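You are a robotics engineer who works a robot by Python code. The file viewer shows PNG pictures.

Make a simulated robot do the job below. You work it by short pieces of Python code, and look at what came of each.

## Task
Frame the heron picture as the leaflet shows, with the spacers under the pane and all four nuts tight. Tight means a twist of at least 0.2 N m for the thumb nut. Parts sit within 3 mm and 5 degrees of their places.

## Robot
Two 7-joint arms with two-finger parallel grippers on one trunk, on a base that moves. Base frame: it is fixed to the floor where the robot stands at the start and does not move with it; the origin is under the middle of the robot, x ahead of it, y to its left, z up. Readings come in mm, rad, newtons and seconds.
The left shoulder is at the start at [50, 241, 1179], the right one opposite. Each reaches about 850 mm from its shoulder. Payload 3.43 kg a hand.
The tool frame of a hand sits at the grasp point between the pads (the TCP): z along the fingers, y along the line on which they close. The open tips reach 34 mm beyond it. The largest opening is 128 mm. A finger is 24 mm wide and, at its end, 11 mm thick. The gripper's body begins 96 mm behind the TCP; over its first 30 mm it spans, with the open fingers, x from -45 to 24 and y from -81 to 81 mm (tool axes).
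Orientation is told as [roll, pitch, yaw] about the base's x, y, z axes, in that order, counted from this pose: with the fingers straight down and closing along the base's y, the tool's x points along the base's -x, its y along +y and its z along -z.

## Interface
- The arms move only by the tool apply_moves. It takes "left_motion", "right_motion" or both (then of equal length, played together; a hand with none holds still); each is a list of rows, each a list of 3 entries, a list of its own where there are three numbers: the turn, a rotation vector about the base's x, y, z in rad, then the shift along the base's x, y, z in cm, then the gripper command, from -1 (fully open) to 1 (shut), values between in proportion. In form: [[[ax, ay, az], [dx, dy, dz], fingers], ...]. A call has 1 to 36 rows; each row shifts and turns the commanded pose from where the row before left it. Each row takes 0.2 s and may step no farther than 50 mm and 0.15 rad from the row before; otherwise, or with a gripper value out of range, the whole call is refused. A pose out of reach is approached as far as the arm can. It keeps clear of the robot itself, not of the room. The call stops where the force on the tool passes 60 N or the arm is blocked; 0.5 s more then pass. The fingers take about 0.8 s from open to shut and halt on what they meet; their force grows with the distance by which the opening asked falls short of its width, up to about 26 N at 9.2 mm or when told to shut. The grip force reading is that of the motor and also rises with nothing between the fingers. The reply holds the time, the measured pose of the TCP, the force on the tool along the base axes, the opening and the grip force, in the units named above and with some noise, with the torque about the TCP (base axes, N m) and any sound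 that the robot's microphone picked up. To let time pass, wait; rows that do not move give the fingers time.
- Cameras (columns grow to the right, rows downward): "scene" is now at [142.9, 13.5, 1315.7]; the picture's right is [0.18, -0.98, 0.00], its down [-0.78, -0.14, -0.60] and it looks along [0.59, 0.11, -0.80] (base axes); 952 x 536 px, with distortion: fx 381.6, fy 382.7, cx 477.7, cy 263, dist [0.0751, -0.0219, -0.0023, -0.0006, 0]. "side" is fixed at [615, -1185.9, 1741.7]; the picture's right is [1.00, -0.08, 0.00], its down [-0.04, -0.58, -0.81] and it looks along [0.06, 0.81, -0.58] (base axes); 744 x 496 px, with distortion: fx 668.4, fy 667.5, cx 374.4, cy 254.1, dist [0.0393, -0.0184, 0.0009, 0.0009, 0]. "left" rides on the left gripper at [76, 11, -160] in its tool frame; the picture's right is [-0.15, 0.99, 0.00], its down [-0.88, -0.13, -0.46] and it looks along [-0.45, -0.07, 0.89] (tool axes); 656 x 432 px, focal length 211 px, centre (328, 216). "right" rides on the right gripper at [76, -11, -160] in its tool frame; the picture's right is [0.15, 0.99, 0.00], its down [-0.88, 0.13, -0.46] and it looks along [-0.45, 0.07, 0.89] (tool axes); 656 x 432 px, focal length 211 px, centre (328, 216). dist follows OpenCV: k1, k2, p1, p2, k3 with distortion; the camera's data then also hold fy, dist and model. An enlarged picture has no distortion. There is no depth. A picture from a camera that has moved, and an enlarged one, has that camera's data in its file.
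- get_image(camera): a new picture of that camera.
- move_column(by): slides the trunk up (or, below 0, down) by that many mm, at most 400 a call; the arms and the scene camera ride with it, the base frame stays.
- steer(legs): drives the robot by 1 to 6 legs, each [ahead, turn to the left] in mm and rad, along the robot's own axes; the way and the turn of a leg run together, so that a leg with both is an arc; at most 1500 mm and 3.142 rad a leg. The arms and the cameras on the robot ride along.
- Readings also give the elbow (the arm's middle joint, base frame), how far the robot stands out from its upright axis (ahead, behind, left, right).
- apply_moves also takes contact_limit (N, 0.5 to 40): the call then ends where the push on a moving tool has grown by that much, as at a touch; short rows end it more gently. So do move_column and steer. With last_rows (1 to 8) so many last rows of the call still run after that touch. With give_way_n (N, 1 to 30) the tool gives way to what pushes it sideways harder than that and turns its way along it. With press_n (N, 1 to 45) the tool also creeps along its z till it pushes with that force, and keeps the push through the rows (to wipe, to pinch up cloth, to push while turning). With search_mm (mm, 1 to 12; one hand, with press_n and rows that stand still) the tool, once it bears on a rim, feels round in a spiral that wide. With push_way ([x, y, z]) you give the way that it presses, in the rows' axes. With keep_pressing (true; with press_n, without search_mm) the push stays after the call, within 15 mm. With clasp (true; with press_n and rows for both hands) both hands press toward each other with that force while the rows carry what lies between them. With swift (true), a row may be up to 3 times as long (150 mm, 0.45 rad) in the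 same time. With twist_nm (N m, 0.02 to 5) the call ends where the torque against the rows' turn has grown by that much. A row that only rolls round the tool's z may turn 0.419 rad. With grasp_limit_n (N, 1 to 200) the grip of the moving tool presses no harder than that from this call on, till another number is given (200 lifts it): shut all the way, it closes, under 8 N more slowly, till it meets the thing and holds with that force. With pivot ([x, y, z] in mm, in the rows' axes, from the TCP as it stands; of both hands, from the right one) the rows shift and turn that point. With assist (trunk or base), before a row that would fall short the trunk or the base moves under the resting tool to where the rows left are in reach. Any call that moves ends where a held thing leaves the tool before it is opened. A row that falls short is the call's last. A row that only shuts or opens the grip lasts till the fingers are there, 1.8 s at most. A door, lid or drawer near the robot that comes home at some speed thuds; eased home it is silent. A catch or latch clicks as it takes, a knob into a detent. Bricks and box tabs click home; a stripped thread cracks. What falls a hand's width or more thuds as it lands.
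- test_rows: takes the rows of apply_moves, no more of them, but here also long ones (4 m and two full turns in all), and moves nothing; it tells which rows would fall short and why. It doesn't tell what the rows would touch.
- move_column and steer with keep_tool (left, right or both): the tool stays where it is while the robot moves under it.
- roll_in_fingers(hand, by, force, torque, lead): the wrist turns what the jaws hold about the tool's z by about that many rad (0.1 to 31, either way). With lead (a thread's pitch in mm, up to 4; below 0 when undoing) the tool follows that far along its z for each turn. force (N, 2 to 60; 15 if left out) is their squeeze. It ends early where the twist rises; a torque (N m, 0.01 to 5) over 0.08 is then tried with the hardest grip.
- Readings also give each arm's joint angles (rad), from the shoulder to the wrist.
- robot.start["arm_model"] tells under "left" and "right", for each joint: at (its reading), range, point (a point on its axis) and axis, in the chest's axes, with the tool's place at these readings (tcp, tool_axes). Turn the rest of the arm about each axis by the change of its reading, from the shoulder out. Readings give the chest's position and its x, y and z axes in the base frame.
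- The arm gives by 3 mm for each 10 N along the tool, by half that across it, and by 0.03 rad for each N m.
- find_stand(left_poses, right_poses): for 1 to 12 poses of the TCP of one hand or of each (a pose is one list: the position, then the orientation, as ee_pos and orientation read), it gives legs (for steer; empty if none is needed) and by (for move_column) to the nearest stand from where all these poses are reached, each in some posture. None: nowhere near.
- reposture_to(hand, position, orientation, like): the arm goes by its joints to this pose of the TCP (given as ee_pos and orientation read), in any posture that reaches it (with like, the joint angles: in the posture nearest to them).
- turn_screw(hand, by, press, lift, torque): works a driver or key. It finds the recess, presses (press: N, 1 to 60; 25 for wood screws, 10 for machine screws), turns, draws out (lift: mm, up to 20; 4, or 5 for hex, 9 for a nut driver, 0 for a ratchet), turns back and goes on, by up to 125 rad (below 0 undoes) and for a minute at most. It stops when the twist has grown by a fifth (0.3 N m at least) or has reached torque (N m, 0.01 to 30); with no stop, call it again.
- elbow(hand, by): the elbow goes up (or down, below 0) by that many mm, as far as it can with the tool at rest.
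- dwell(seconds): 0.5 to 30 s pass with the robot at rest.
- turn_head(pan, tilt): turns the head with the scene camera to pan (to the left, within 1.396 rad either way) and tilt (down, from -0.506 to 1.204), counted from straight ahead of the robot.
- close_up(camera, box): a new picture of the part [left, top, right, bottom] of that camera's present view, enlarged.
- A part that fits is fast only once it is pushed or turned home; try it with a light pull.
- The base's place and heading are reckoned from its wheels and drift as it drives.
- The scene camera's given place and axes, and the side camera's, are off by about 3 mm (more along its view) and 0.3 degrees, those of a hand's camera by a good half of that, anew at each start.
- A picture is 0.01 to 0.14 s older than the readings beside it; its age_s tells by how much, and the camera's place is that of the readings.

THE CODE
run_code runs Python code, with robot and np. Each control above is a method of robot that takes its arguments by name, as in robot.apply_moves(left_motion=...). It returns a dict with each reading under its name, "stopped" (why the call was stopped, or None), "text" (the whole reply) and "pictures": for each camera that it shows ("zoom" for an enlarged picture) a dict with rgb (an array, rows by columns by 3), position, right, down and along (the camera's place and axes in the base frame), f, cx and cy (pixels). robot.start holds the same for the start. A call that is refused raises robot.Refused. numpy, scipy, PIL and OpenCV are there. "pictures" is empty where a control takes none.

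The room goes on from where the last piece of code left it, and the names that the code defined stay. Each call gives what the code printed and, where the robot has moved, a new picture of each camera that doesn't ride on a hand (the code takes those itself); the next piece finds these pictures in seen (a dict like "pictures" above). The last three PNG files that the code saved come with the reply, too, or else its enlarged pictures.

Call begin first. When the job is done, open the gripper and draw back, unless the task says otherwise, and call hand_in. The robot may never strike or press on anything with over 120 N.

Request:
begin()

```text
The code runs in /workdir/runs/start0.
time: 0.0
left_ee_pos: [419.7, 132.3, 1171.3]
left_orientation: [-0.001, 0.001, 0.001]
left_force: [-1.0, 0.0, -0.4]
left_wrist_torque: [0.0, 0.01, -0.01]
left_opening: 127.8
left_gripper_force: 0.0
left_joint angles: [1.948, 0.532, -1.332, 1.625, 1.946, -1.965, 1.21]
left_elbow: [304.8, 384.0, 1283.2]
right_ee_pos: [388.2, -207.4, 1185.4]
right_orientation: [-0.001, -0.001, 0.0]
right_force: [0.1, -1.2, 0.4]
right_wrist_torque: [-0.04, 0.0, 0.01]
right_opening: 128.1
right_gripper_force: 0.0
right_joint angles: [2.026, 0.771, -1.349, 1.766, -1.107, 2.011, -2.002]
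right_elbow: [259.0, -442.5, 1282.8]
trunk travel left (down, up): [-350.0, 51.0]
robot x, y, heading: [2.9, -2.2, -0.001]
stands out: [465.0, 280.0, 449.0, 510.0]
chest position: [-0.6, 0.1, 1178.4]
chest axes: [[1.0, 0.0, 0.0], [0.0, 1.0, 0.0], [0.0, 0.0, 1.0]]
head pan, tilt: [0.183, 0.923]
at 0 s; pictures: scene, side
```

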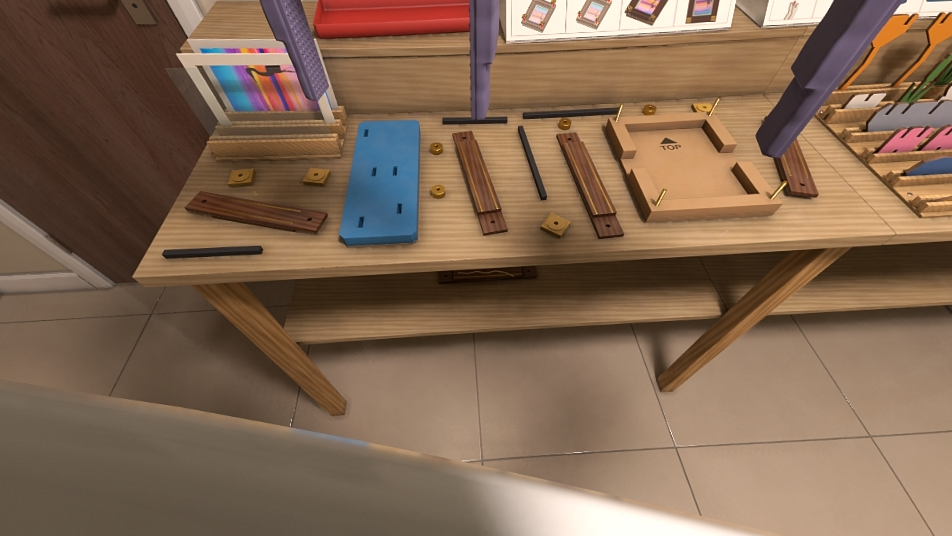

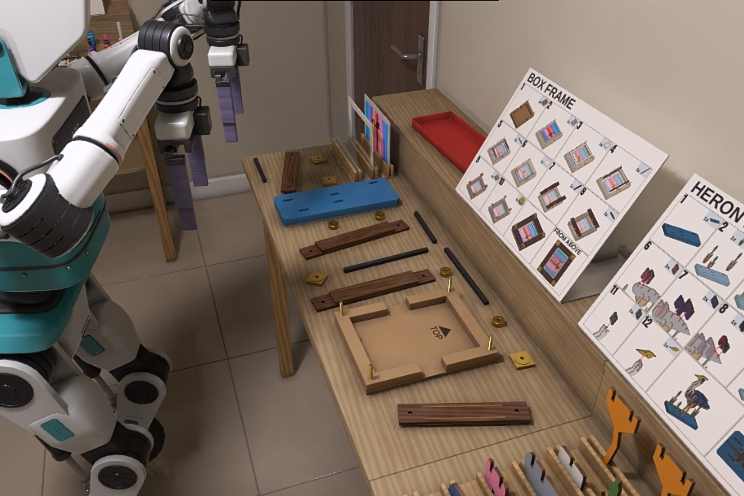

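```python
from PIL import Image
print(robot.start.keys())
print(robot.start['arm_model'])
r=robot.close_up(camera='side',box=[450,60,680,310])
p=r['pictures']['zoom']; print(p.keys(), p['rgb'].shape)
Image.fromarray(p['rgb']).save('z1.png')
print(r['text'])
```

```text
dict_keys(['stopped', 'text', 'time', 'left_ee_pos', 'left_orientation', 'left_force', 'left_wrist_torque', 'left_opening', 'left_gripper_force', 'left_joint angles', 'left_elbow', 'right_ee_pos', 'right_orientation', 'right_force', 'right_wrist_torque', 'right_opening', 'right_gripper_force', 'right_joint angles', 'right_elbow', 'trunk travel left (down, up)', 'robot x, y, heading', 'stands out', 'chest position', 'chest axes', 'head pan, tilt', 'pictures', 'arm_model'])
{'left': {'at': [1.94814, 0.53285, -1.33081, 1.6242, 1.94657, -1.96524, 1.20951], 'range': [[-1.15192, 2.96706], [-0.40143, 2.56563], [-2.56563, 2.56563], [0.03491, 2.51327], [-2.86234, 2.86234], [-2.00713, 2.00713], [-3.00197, 3.00197]], 'point': [[50.0, 176.8, 0.0], [50.0, 241.2, 0.0], [124.5, 288.4, 29.5], [305.7, 381.9, 106.4], [353.5, 308.3, 150.2], [420.4, 132.4, 228.8], [420.4, 132.3, 173.8]], 'axis': [[0.0, -1.0, 0.0], [-0.3684, 0.0, 0.9297], [-0.8008, -0.508, -0.3173], [0.4701, -0.2047, -0.8586], [-0.3279, 0.8626, -0.3852], [-0.9348, -0.3552, 0.0003], [0.0, 0.001, 1.0]], 'slides': [False, False, False, False, False, False, False], 'tcp': [420.4, 132.1, -7.2], 'tool_axes': [[-1.0, -0.0019, 0.0], [-0.0019, 1.0, -0.001], [0.0, -0.001, -1.0]]}, 'right': {'at': [2.02615, 0.77178, -1.34879, 1.76697, -1.10567, 2.00992, -2.00224], 'range': [[-1.15192, 2.96706], [-0.40143, 2.56563], [-2.56563, 2.56563], [0.03491, 2.51327], [-2.86234, 2.86234], [-2.00713, 2.00713], [-3.00197, 3.00197]], 'point': [[50.0, -176.7, 0.0], [50.0, -241.1, 0.0],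 [109.9, -306.0, 29.3], [259.8, -443.4, 107.6], [310.8, -375.4, 156.6], [388.1, -207.8, 243.5], [388.1, -207.8, 188.5]], 'axis': [[0.0, -1.0, 0.0], [0.4397, 0.0, -0.8981], [0.6437, -0.6974, 0.3151], [-0.5668, -0.1578, 0.8086], [0.3788, 0.8217, 0.4259], [-0.9081, 0.4188, -0.0002], [0.0005, 0.0006, -1.0]], 'slides': [False, False, False, False, False, False, False], 'tcp': [388.2, -207.7, 7.5], 'tool_axes': [[-1.0, 0.0006, -0.0005], [0.0006, 1.0, 0.0006], [0.0005, 0.0006, -1.0]]}}
dict_keys(['position', 'right', 'down', 'along', 'f', 'cx', 'cy', 'age_s', 'rgb']) (500, 744, 3)
2.00 times; it has an f, cx and cy of its own
at 0 s; pictures: z1.png
```

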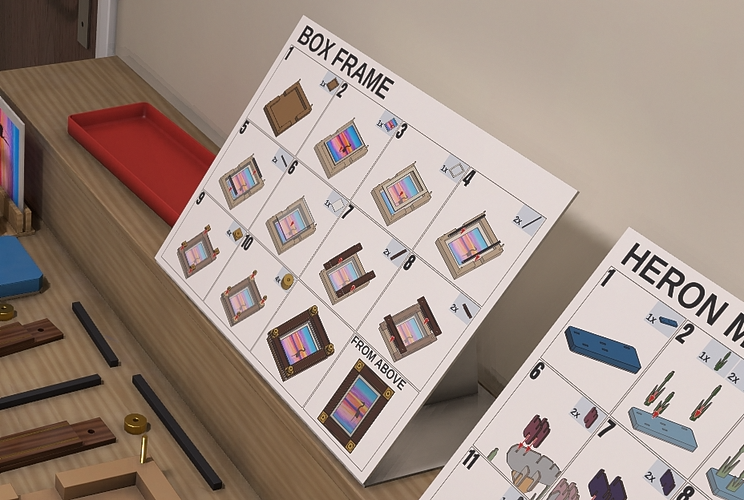

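```python
r=robot.turn_head(pan=-0.1,tilt=0.45)
print(r['text'])
```

```text
time: 1.3
left_ee_pos: [419.7, 132.3, 1171.3]
left_orientation: [-0.001, 0.001, 0.001]
left_force: [-0.5, -0.7, 0.1]
left_wrist_torque: [0.03, -0.03, 0.02]
left_opening: 127.8
left_gripper_force: 0.0
left_joint angles: [1.948, 0.532, -1.332, 1.625, 1.946, -1.965, 1.21]
left_elbow: [304.8, 384.0, 1283.2]
right_ee_pos: [388.2, -207.4, 1185.4]
right_orientation: [-0.001, -0.001, 0.0]
right_force: [0.2, -0.1, -0.1]
right_wrist_torque: [0.03, 0.01, 0.03]
right_opening: 128.1
right_gripper_force: 0.1
right_joint angles: [2.026, 0.771, -1.349, 1.766, -1.107, 2.011, -2.002]
right_elbow: [259.0, -442.5, 1282.8]
trunk travel left (down, up): [-350.0, 51.0]
robot x, y, heading: [2.9, -2.2, -0.001]
stands out: [465.0, 280.0, 449.0, 510.0]
chest position: [-0.6, 0.1, 1178.3]
chest axes: [[1.0, 0.0, 0.0], [0.0, 1.0, 0.0], [0.0, 0.0, 1.0]]
head pan, tilt: [-0.099, 0.452]
at 1 s; pictures: scene, side
```

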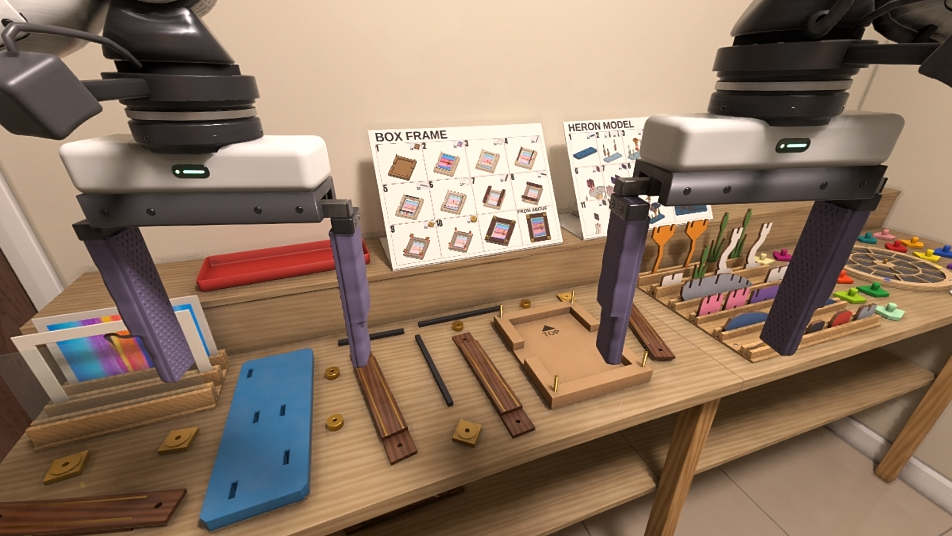

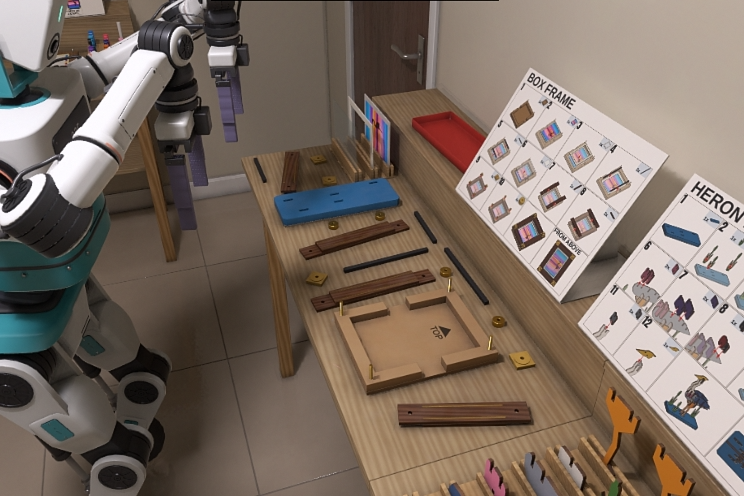

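```python
def zoom(cam,box,name):
    r=robot.close_up(camera=cam,box=[int(b) for b in box])
    p=r['pictures']['zoom']
    Image.fromarray(p['rgb']).save(name)
    return p
zoom('scene',[365,120,570,275],'z1.png')
zoom('scene',[370,135,475,225],'z2.png')
zoom('scene',[460,130,565,215],'z3.png')
```

```text
at 1 s; pictures: z1.png, z2.png, z3.png
```

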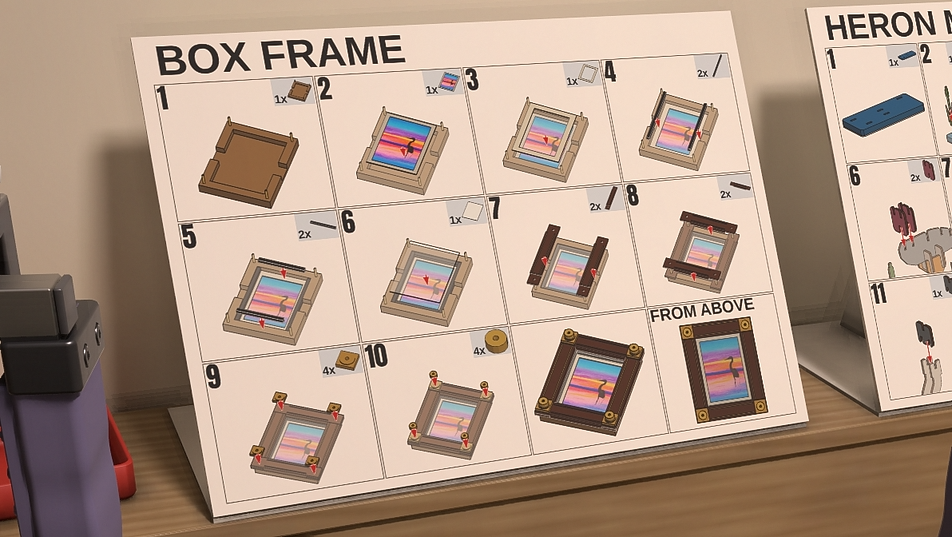

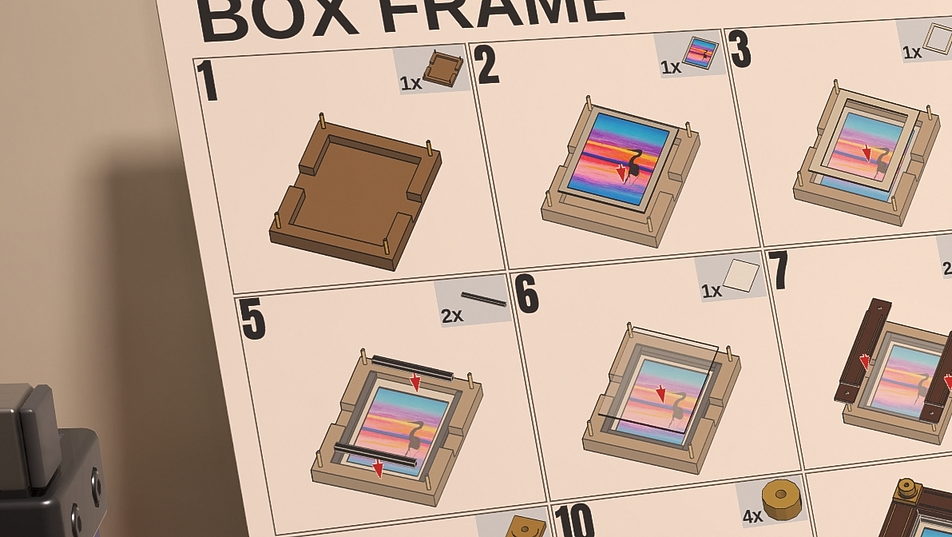

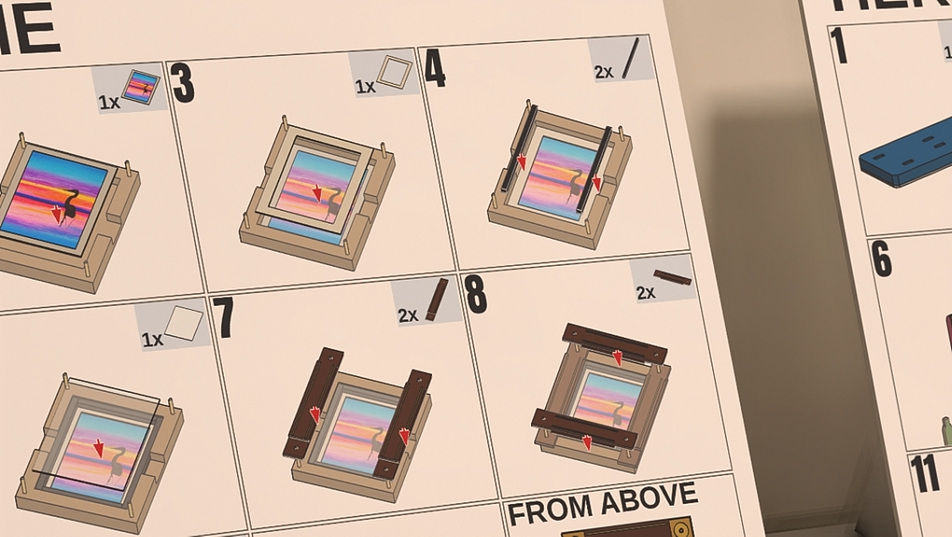

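```python
zoom('scene',[385,210,485,270],'z1.png')
zoom('scene',[470,200,565,255],'z2.png')
zoom('scene',[470,168,560,215],'z3.png')
```

```text
at 1 s; pictures: z1.png, z2.png, z3.png
```

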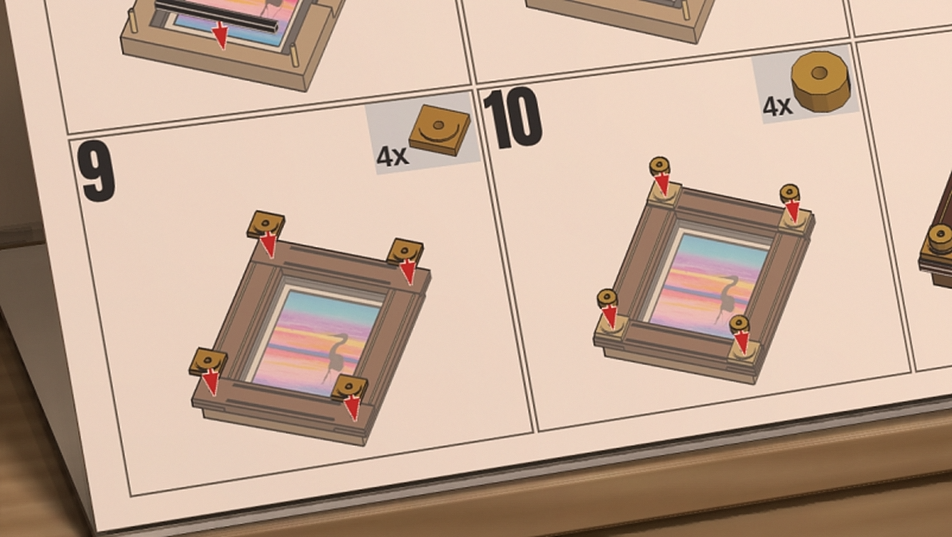

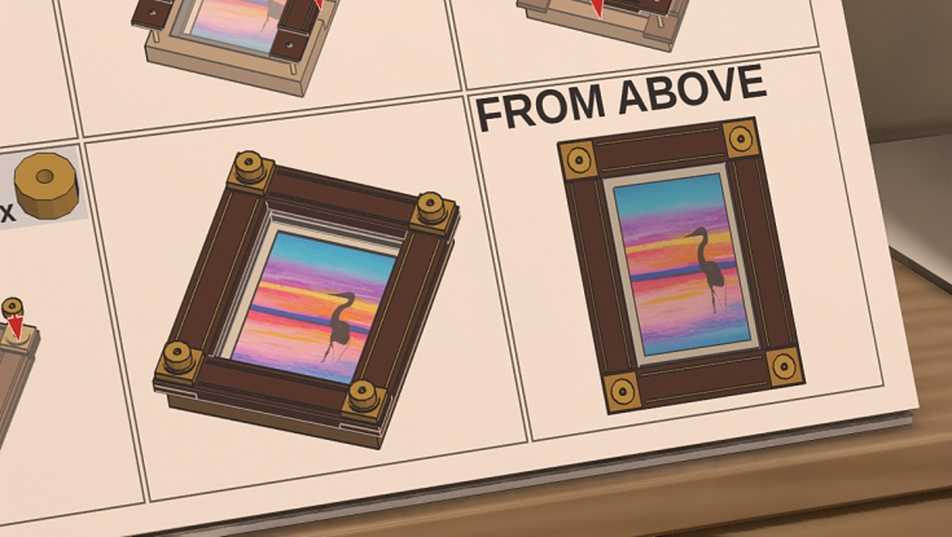

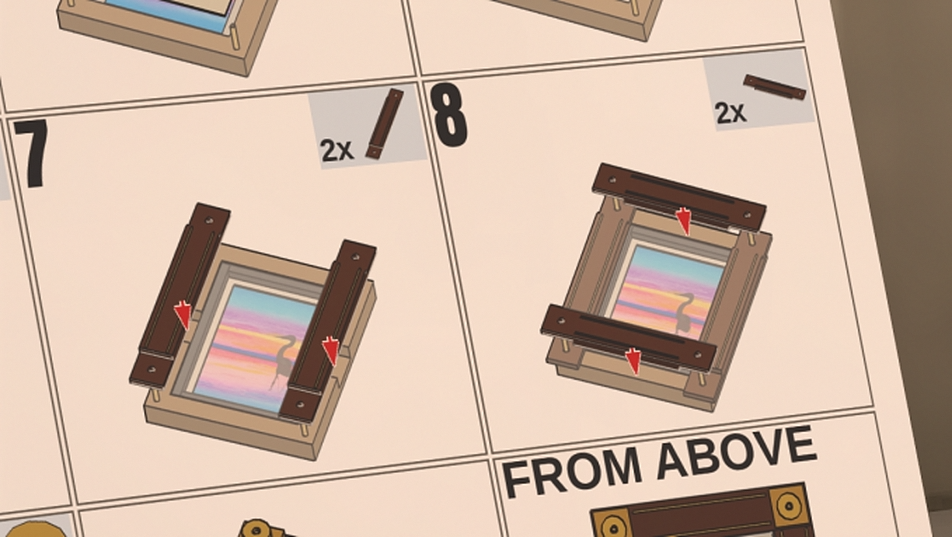

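```python
r=robot.turn_head(pan=0.0,tilt=0.85)
def grab(cam,name=None):
    r=robot.get_image(camera=cam)
    p=r['pictures'][cam]
    if name: Image.fromarray(p['rgb']).save(name)
    return p
pl=grab('left','l.png'); pr=grab('right','r.png')
print({k:v for k,v in pl.items() if k!='rgb'})
ps=grab('scene')
print({k:v for k,v in ps.items() if k!='rgb'})
```

```text
{'position': array([ 346.4,  145. , 1329.7]), 'right': array([ 0.144 ,  0.9896, -0.0013]), 'down': array([ 0.8806, -0.1276,  0.4563]), 'along': array([ 0.4514, -0.0669, -0.8898]), 'f': 211.4, 'cx': 328.0, 'cy': 216.0, 'age_s': 0.037}
{'position': array([1.4830e+02, 1.0000e-01, 1.3215e+03]), 'right': array([ 0.0014, -1.    ,  0.    ]), 'down': array([-0.7501, -0.0011, -0.6613]), 'along': array([ 0.6613,  0.001 , -0.7501]), 'f': 381.6, 'cx': 477.7, 'cy': 263.0, 'fy': 382.7, 'dist': array([ 0.0751, -0.0219, -0.0023, -0.0006,  0.    ]), 'model': 'radial', 'age_s': 0.019}
at 3 s; pictures: scene, side, l.png, r.png
```

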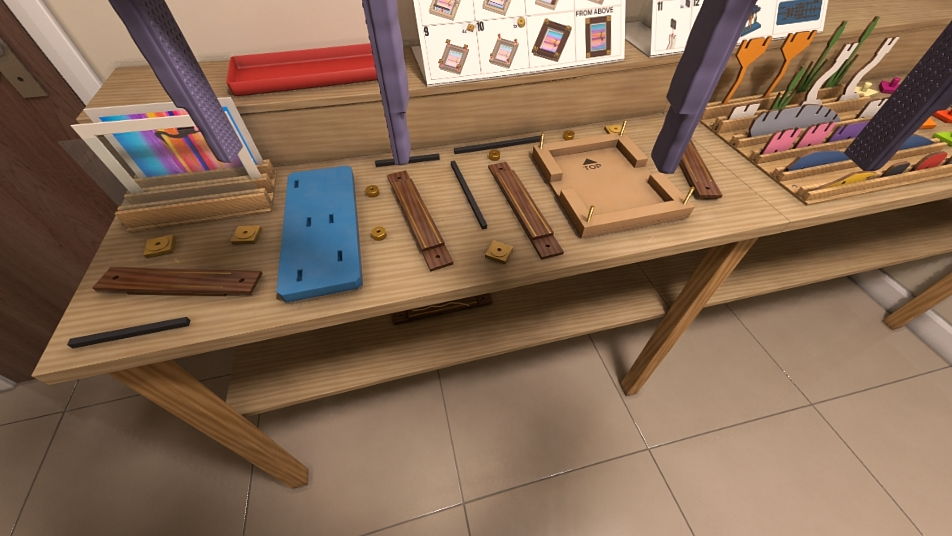

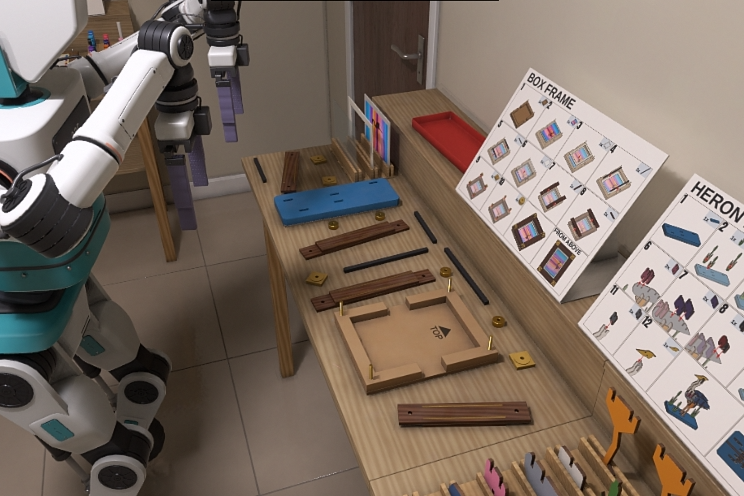

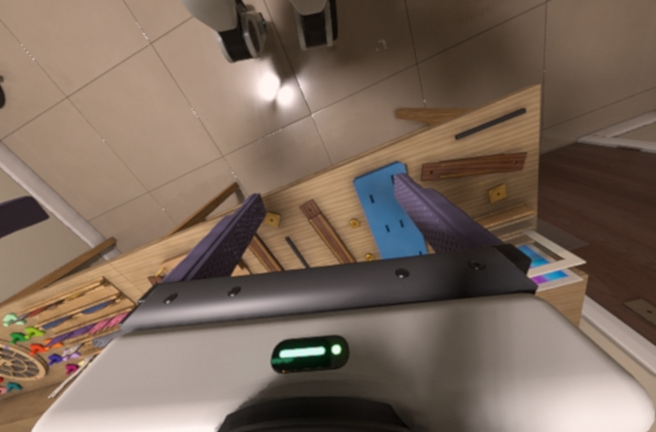

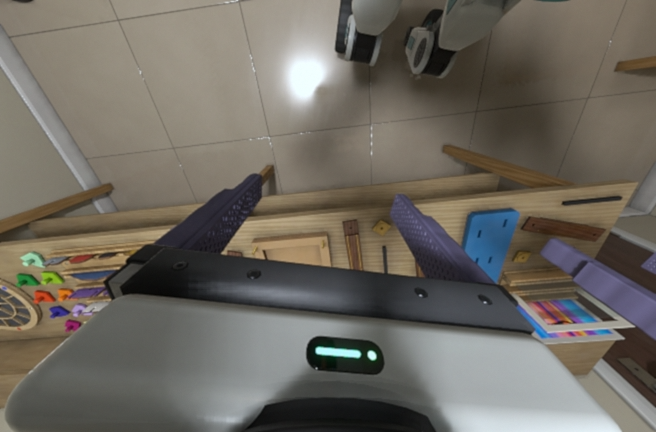

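```python
import cv2, time
from scipy.spatial.transform import Rotation as Rot
from scipy.optimize import least_squares
np.set_printoptions(precision=2,suppress=True,linewidth=160)
def camK(p):
    return np.array([[p['f'],0,p['cx']],[0,p.get('fy',p['f']),p['cy']],[0,0,1.]]), np.array(p.get('dist',np.zeros(5)),float)
def camR(p):
    return np.array([p['right'],p['down'],p['along']],float)  # rows
def ray(p,u,v):
    K,d=camK(p)
    n=cv2.undistortPointsIter(np.array([[[u,v]]],float),K,d,None,None,(cv2.TERM_CRITERIA_COUNT|cv2.TERM_CRITERIA_EPS,100,1e-9))[0,0]
    r=camR(p).T@np.array([n[0],n[1],1.]); return np.array(p['position'],float), r/np.linalg.norm(r)
def onz(p,u,v,z):
    o,r=ray(p,u,v); return o+r*(z-o[2])/r[2]
def proj(p,X):
    X=np.atleast_2d(np.array(X,float)); K,d=camK(p)
    c=(X-np.array(p['position']))@camR(p).T
    x=c[:,0]/c[:,2]; y=c[:,1]/c[:,2]; r2=x*x+y*y
    rad=1+d[0]*r2+d[1]*r2**2+d[4]*r2**3
    xd=x*rad+2*d[2]*x*y+d[3]*(r2+2*x*x); yd=y*rad+d[2]*(r2+2*y*y)+2*d[3]*x*y
    return np.stack([K[0,0]*xd+K[0,2],K[1,1]*yd+K[1,2]],1)
def tri(*obs):
    A=np.zeros((3,3));b=np.zeros(3);rs=[]
    for p,u,v in obs:
        o,r=ray(p,u,v); M=np.eye(3)-np.outer(r,r); A+=M; b+=M@o; rs.append((o,M))
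    X=np.linalg.solve(A,b); return X,[round(float(np.linalg.norm(M@(X-o))),1) for o,M in rs]
pside=grab('side')
zA=zoom('scene',[525,105,705,250],'z1.png')
zB=zoom('side',[325,270,510,400],'z2.png')
zC=zoom('scene',[60,85,290,240],'z3.png')
print({k:v for k,v in zA.items() if k!='rgb'})
```

```text
{'position': array([ 148.3,    0.1, 1321.5]), 'right': array([ 0., -1.,  0.]), 'down': array([-0.75, -0.  , -0.66]), 'along': array([ 0.66,  0.  , -0.75]), 'f': 1434.1, 'cx': -29.7, 'cy': 583.0, 'age_s': 0.019}
at 3 s; pictures: z1.png, z2.png, z3.png
```

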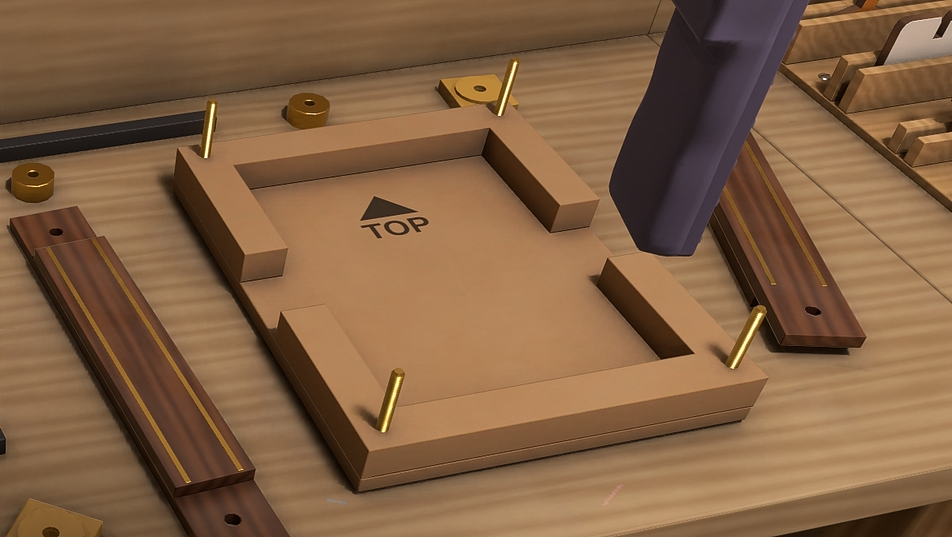

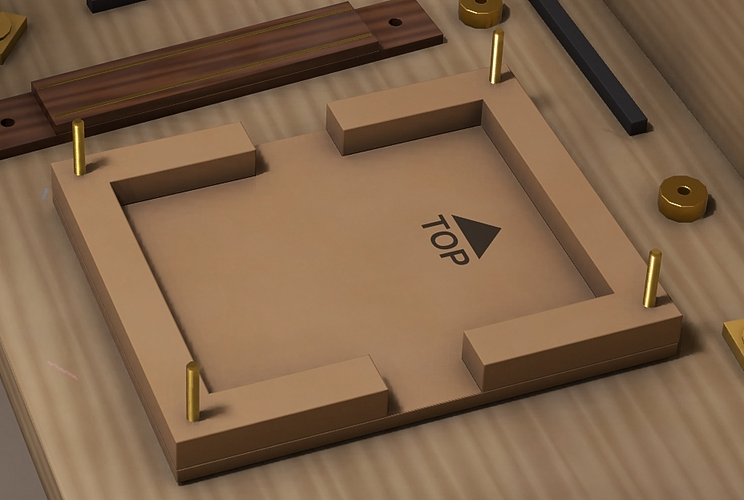

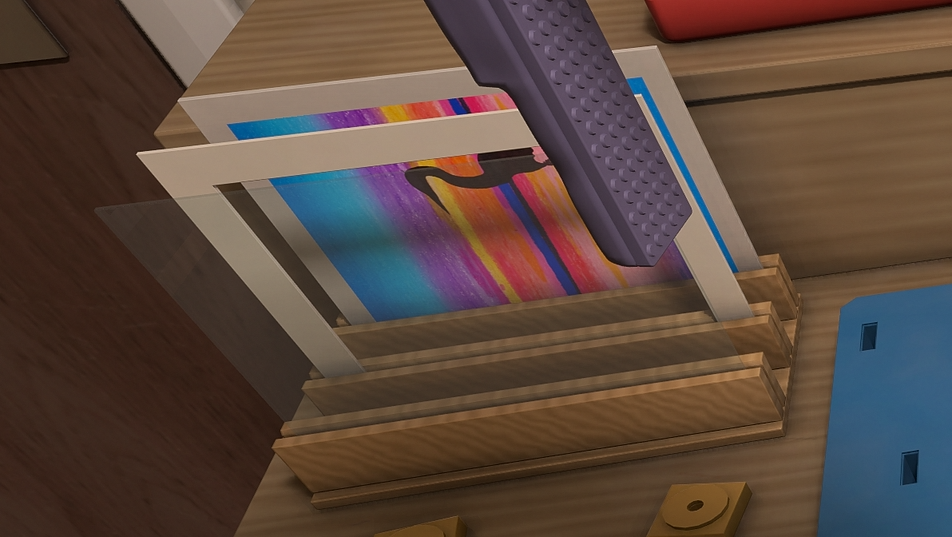

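```python
pts={'studTL_top':((212,103),(498,32)),'studTR_top':((515,61),(656,252)),'studBL_top':((398,371),(79,122)),'studBR_top':((760,308),(193,364)),
'studTL_b':((205,156),(495,81)),'studTR_b':((501,113),(649,305)),'studBL_b':((382,430),(80,174)),'studBR_b':((732,366),(194,419)),
'outBL':((369,452),(51,165)),'outBR':((768,377),(177,443)),'outTR':((510,103),(682,315)),
'inTL':((234,165),(483,100)),'inTR':((489,128),(613,293)),'inBR':((694,353),(211,392)),
'floorTR':((482,154),(597,297)),'nR1':((560,206),(461,331)),'nR1o':((598,199),(485,364)),'nR2':((608,258),(368,355)),'nL1':((288,248),(346,129)),'nL1f':((282,275),(343,154)),'botBR':((741,420),(178,484))}
for k,(a,b) in pts.items(): print(k,*tri((zA,*a),(zB,*b)))
```

```text
studTL_top [ 848.64 -128.35  915.43] [0.3, 0.3]
studTR_top [ 894.49 -301.94  914.93] [0.0, 0.0]
studBL_top [ 627.27 -184.96  915.69] [1.2, 1.2]
studBR_top [ 672.26 -358.17  915.1 ] [1.1, 1.1]
studTL_b [ 849.19 -128.71  882.89] [0.4, 0.4]
studTR_b [ 894.39 -303.3   882.59] [0.5, 0.5]
studBL_b [ 626.81 -185.29  881.64] [1.2, 1.2]
studBR_b [ 672.52 -359.12  880.97] [1.0, 1.0]
outBL [ 612.36 -176.88  881.54] [1.4, 1.4]
outBR [ 664.06 -373.13  881.11] [1.3, 1.3]
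outTR [ 908.06 -311.64  881.91] [0.5, 0.5]
inTL [ 840.35 -143.74  882.73] [0.5, 0.5]
inTR [ 879.19 -293.04  881.99] [0.6, 0.6]
inBR [ 681.33 -343.71  881.76] [0.8, 0.8]
floorTR [ 871.63 -288.65  872.77] [2.0, 2.0]
nR1 [ 802.45 -312.73  881.76] [0.9, 0.9]
nR1o [ 810.08 -335.12  881.34] [0.6, 0.6]
nR2 [ 756.63 -324.96  881.54] [1.0, 1.0]
nL1 [ 765.15 -162.28  882.43] [0.0, 0.0]
nL1f [ 764.37 -162.    865.69] [0.4, 0.4]
botBR [ 664.61 -372.04  853.34] [1.6, 1.6]
at 3 s; pictures: none, as the robot has not moved
```

```python
def ortho(p,z,xr,yr,res=1.0,grid=50,name=None,ang=0,org=(0,0)):
    # picture: up=+x', left=+y' in frame rotated by ang about org
    xs=np.arange(xr[1],xr[0],-res); ys=np.arange(yr[1],yr[0],-res)
    X,Y=np.meshgrid(xs,ys,indexing='ij')
    c,s=np.cos(ang),np.sin(ang)
    P=np.stack([org[0]+c*X.ravel()-s*Y.ravel(),org[1]+s*X.ravel()+c*Y.ravel(),np.full(X.size,z)],1)
    uv=proj(p,P).reshape(*X.shape,2).astype(np.float32)
    im=cv2.remap(np.ascontiguousarray(p['rgb']),uv[...,0],uv[...,1],cv2.INTER_CUBIC)
    if grid:
        for x in np.arange(np.ceil(xr[0]/grid)*grid,xr[1],grid):
            r=int(round((xr[1]-x)/res)); im[r:r+1,::4]=(0,255,0); cv2.putText(im,str(int(x)),(2,r-2),0,0.4,(255,255,0),1)
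        for y in np.arange(np.ceil(yr[0]/grid)*grid,yr[1],grid):
            cc=int(round((yr[1]-y)/res)); im[::4,cc:cc+1]=(0,255,0); cv2.putText(im,str(int(y)),(cc+2,12),0,0.4,(255,255,0),1)
    if name: Image.fromarray(im).save(name)
    return im
ortho(ps,858,(350,1050),(-600,650),name='o1.png');
ortho(pside,858,(350,1050),(-600,650),name='o2.png');
```

```text
at 3 s; pictures: o1.png, o2.png
```

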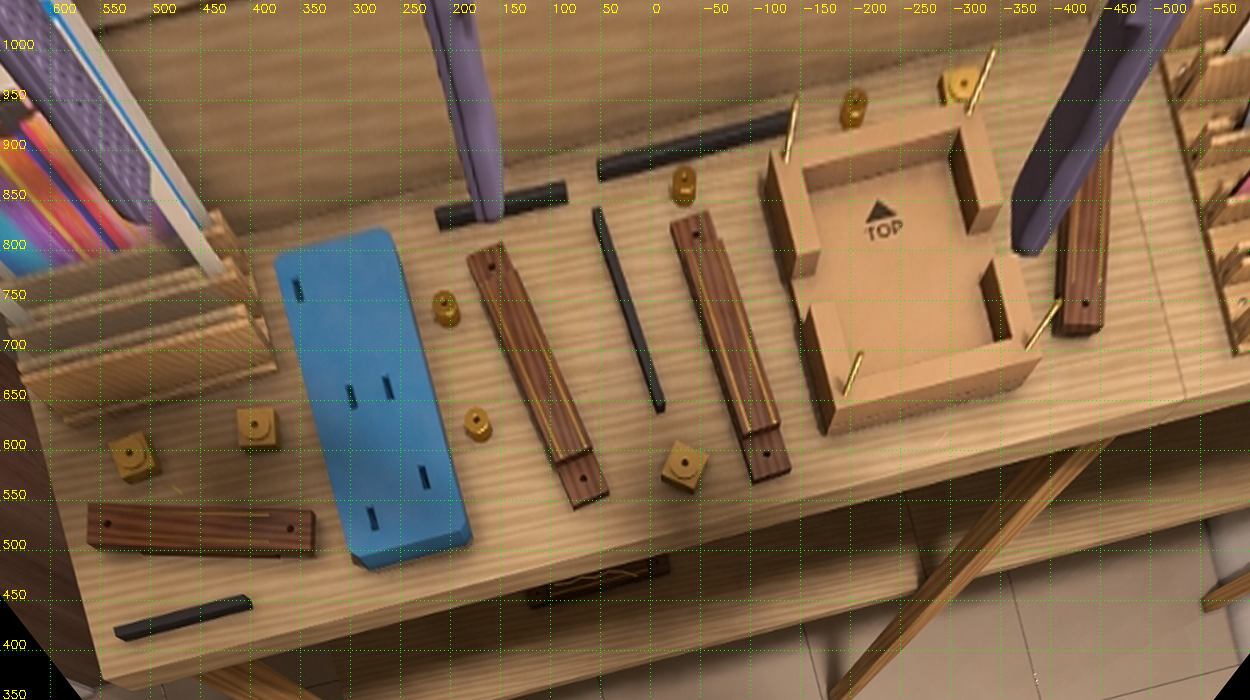

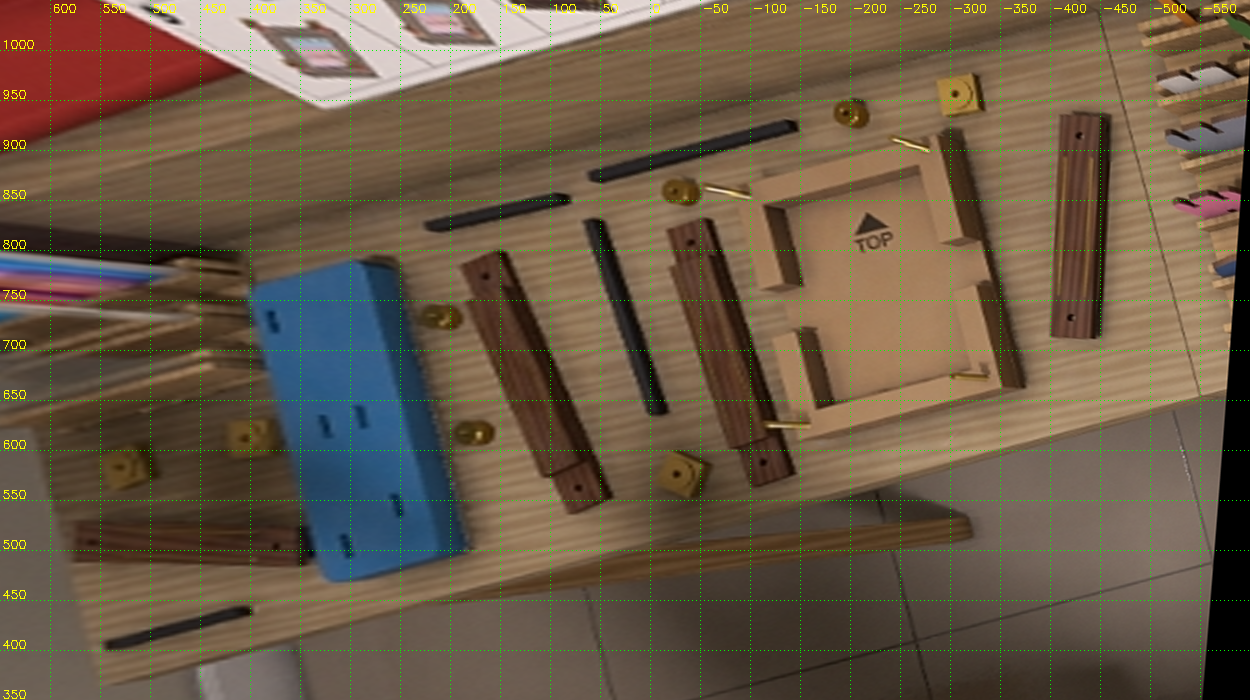

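```python
AM=robot.start['arm_model']
def fk(hand,q,full=False):
    m=AM[hand]; R=np.eye(3); t=np.zeros(3); pts=[]; axs=[]
    for i in range(7):
        a=np.array(m['axis'][i],float); a/=np.linalg.norm(a); p=np.array(m['point'][i],float)
        pts.append(R@p+t); axs.append(R@a)
        Ri=Rot.from_rotvec(a*(q[i]-m['at'][i])).as_matrix()
        t=R@(p-Ri@p)+t; R=R@Ri
    T=np.array(m['tool_axes'],float).T
    P=R@np.array(m['tcp'])+t
    if full: return P,R@T,np.array(pts),np.array(axs)
    return P,R@T
for h in ('left','right'):
    P,R,pts_,ax=fk(h,[0,0,0,0,0,0,0],True); print(h,P,'\n',R,'\n',pts_,'\n',ax)
    P,R,pts_,ax=fk(h,[0,0,0,0.035,0,0,0],True); print(np.linalg.norm(pts_[5]-pts_[1]))
print(onz(pl,243,58,40),onz(pl,317,47,40),onz(pr,358,63,40),onz(pr,428,75,40))
zoom('side',[0,100,420,496],'z1.png');
zoom('side',[230,80,430,230],'z2.png');
```

```text
left [  50.04  241.22 -845.98] 
 [[-1. -0. -0.]
 [-0.  1. -0.]
 [ 0. -0. -1.]] 
 [[  50.    176.8     0.  ]
 [  50.    241.2     0.  ]
 [  49.97  241.15  -93.  ]
 [  69.95  241.14 -310.  ]
 [  50.    241.22 -406.03]
 [  50.03  241.26 -609.98]
 [  50.07  241.24 -664.98]] 
 [[ 0. -1.  0.]
 [ 1.  0. -0.]
 [ 0. -0.  1.]
 [-0. -1. -0.]
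 [ 0. -0.  1.]
 [-0. -1. -0.]
 [ 0.  0.  1.]]
610.5828085631456
right [  49.95 -241.09 -846.1 ] 
 [[-1. -0.  0.]
 [-0.  1.  0.]
 [-0.  0. -1.]] 
 [[  50.   -176.7     0.  ]
 [  50.   -241.1     0.  ]
 [  49.97 -241.11  -93.05]
 [  69.87 -241.14 -310.04]
 [  49.91 -241.12 -406.1 ]
 [  49.88 -241.09 -610.1 ]
 [  49.93 -241.1  -665.1 ]] 
 [[ 0. -1.  0.]
 [-1.  0.  0.]
 [-0.  0. -1.]
 [ 0. -1. -0.]
 [-0. -0. -1.]
 [ 0. -1. -0.]
 [ 0.  0. -1.]]
610.7040979321048
[  68.97 -242.26   40.  ] [ 79.03 128.16  40.  ] [ 94.44 -94.68  40.  ] [ 91.24 273.93  40.  ]
at 3 s; pictures: z1.png, z2.png
```

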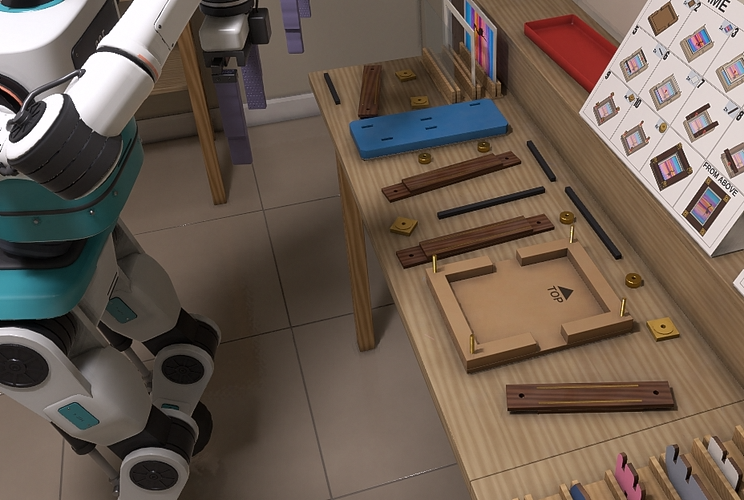

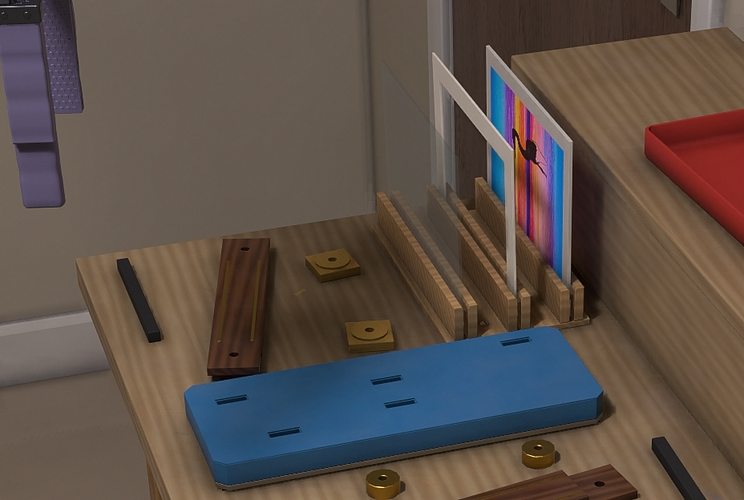

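```python
zD=zoom('side',[230,80,430,230],'z2.png')
pts={'picTL':((178,99),(487,45)),'picTR':((657,46),(572,141)),'matTL':((137,153),(433,52)),'matTR':((641,95),(514,151)),'paneTL':((95,209),(381,58)),
'rackFR':((759,367),(455,310)),'rackFL':((272,443),(377,195)),'riserTL':((155,134),(512,55)),'plate':((695,506),(369,329))}
for k,(a,b) in pts.items(): print(k,*tri((zC,*a),(zD,*b)))
print('tablecorner',tri((ps,33,376),(pside,241,157)))
for a,b in [((416,50),(456,190)),((626,59),(562,302))]: print(tri((ps,*a),(pside,*b)))
TA=np.radians(14.3); U=np.array([np.cos(TA),np.sin(TA),0]); V=np.array([-np.sin(TA),np.cos(TA),0]); Z=np.array([0,0,1.])
ortho(ps,858,(450,1000),(-800,500),ang=TA,name='o1.png');
ortho(pside,858,(450,1000),(-800,500),ang=TA,name='o2.png');
```

```text
picTL [ 721.86  594.75 1017.98] [1.1, 1.1]
picTR [ 775.2   402.57 1016.44] [1.0, 1.0]
matTL [ 675.99  582.58 1018.07] [1.2, 1.2]
matTR [ 729.6   391.09 1015.44] [0.6, 0.6]
paneTL [ 632.38  570.27 1018.81] [1.6, 1.6]
rackFR [681.93 367.76 895.41] [2.2, 2.2]
rackFL [625.13 574.82 896.35] [1.6, 1.6]
riserTL [746.37 644.21 987.7 ] [1.6, 1.6]
plate [612.97 385.38 869.19] [0.0, 0.0]
tablecorner (array([367.07, 535.66, 865.55]), [0.2, 0.2])
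(array([ 899.85,  100.31, 1018.97]), [28.7, 28.7])
(array([1009.72, -307.35,  988.69]), [2.3, 2.3])
at 3 s; pictures: z2.png, o1.png, o2.png
```

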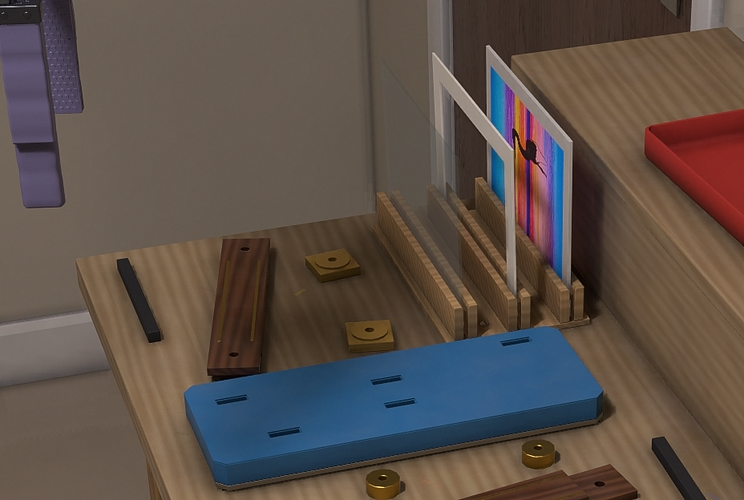

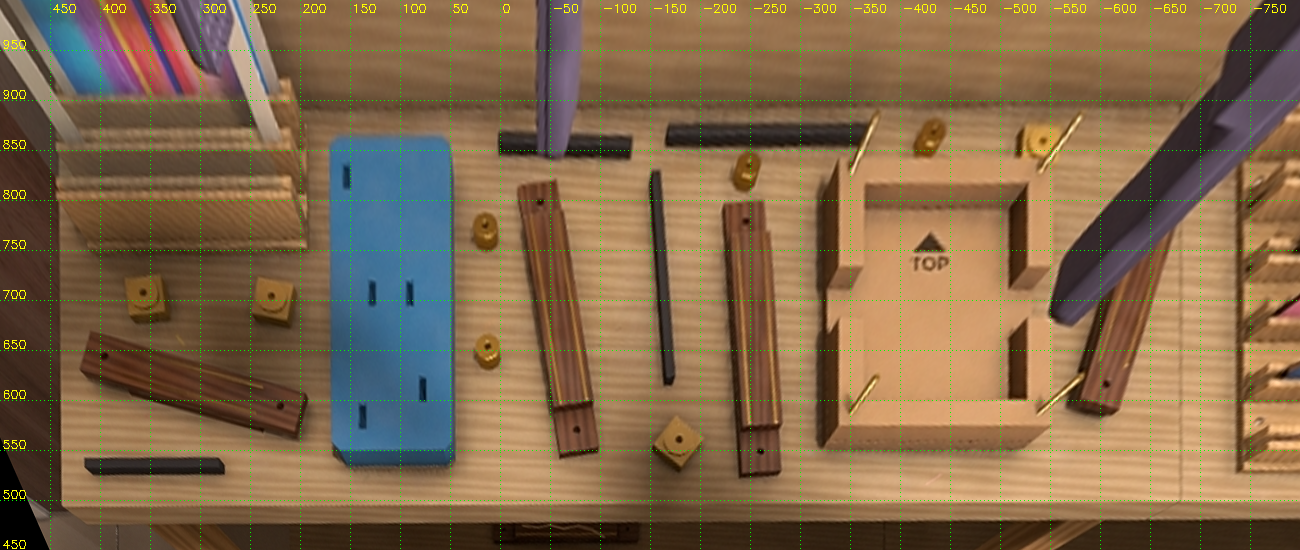

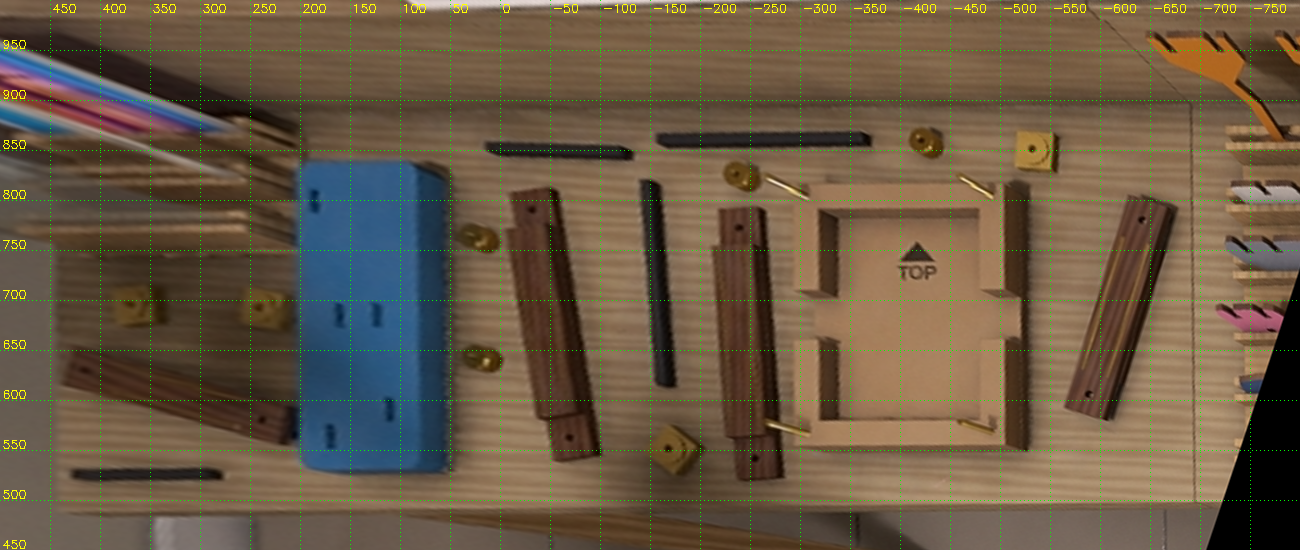

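```python
def onplane(p,u,v,n,d):
    o,r=ray(p,u,v); n=np.array(n,float); return o+r*(d-o@n)/(r@n)
for px in [(113,130),(118,190),(108,230),(102,275),(95,300),(166,365),(168,385),(164,440),(140,460)]:
    print(px,[onplane(pside,*px,[0,1,0],y) for y in (-150,0,100)])
im=pside['rgb'][:,:260]; Image.fromarray(im).resize((520,992),Image.LANCZOS).save('z1.png')
def ori(R):
    return Rot.from_matrix(R@np.diag([-1,1,-1.])).as_euler('xyz')
def Rof(o):
    return Rot.from_euler('xyz',o).as_matrix()@np.diag([-1,1,-1.])
def T2B(u,v,z): return u*U+v*V+z*Z
for (u,v) in [(860,-260),(860,-425),(762,15)]:
    r=robot.find_stand(right_poses=[list(T2B(u,v,895))+[0,0,TA]]); print(r['text'])
```

```text
(113, 130) [array([ 266.87, -150.  , 1270.75]), array([ 216.46,   -0.  , 1202.56]), array([ 182.85,  100.  , 1157.1 ])]
(118, 190) [array([ 250.24, -150.  , 1159.17]), array([ 197.43,    0.  , 1074.82]), array([ 162.21,  100.  , 1018.58])]
(108, 230) [array([ 215.2 , -150.  , 1078.25]), array([157.31,   0.  , 982.18]), array([118.71, 100.  , 918.13])]
(102, 275) [array([ 181.92, -150.  ,  978.87]), array([119.21,   0.  , 868.41]), array([ 77.4 , 100.  , 794.77])]
(95, 300) [array([ 155.42, -150.  ,  920.05]), array([ 88.87,   0.  , 801.08]), array([ 44.51, 100.  , 721.76])]
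(166, 365) [array([ 256.6 , -150.  ,  737.86]), array([204.71,   0.  , 592.5 ]), array([170.11, 100.  , 495.59])]
(168, 385) [array([ 250.46, -150.  ,  678.76]), array([197.67,   0.  , 524.85]), array([162.48, 100.  , 422.24])]
(164, 440) [array([ 211.2 , -150.  ,  503.01]), array([152.73,   0.  , 323.65]), array([113.75, 100.  , 204.07])]
(140, 460) [array([ 145.21, -150.  ,  438.6 ]), array([ 77.18,   0.  , 249.91]), array([ 31.83, 100.  , 124.12])]
legs: [[0.0, 0.464], [335.4, 0.0], [0.0, -0.202]]
by: 0.0
legs: [[375.0, 0.0], [0.0, 0.262]]
by: 0.0
legs: [[0.0, 0.588], [270.4, 0.0], [0.0, -0.326]]
by: 0.0
at 3 s; pictures: scene, side, z1.png
```

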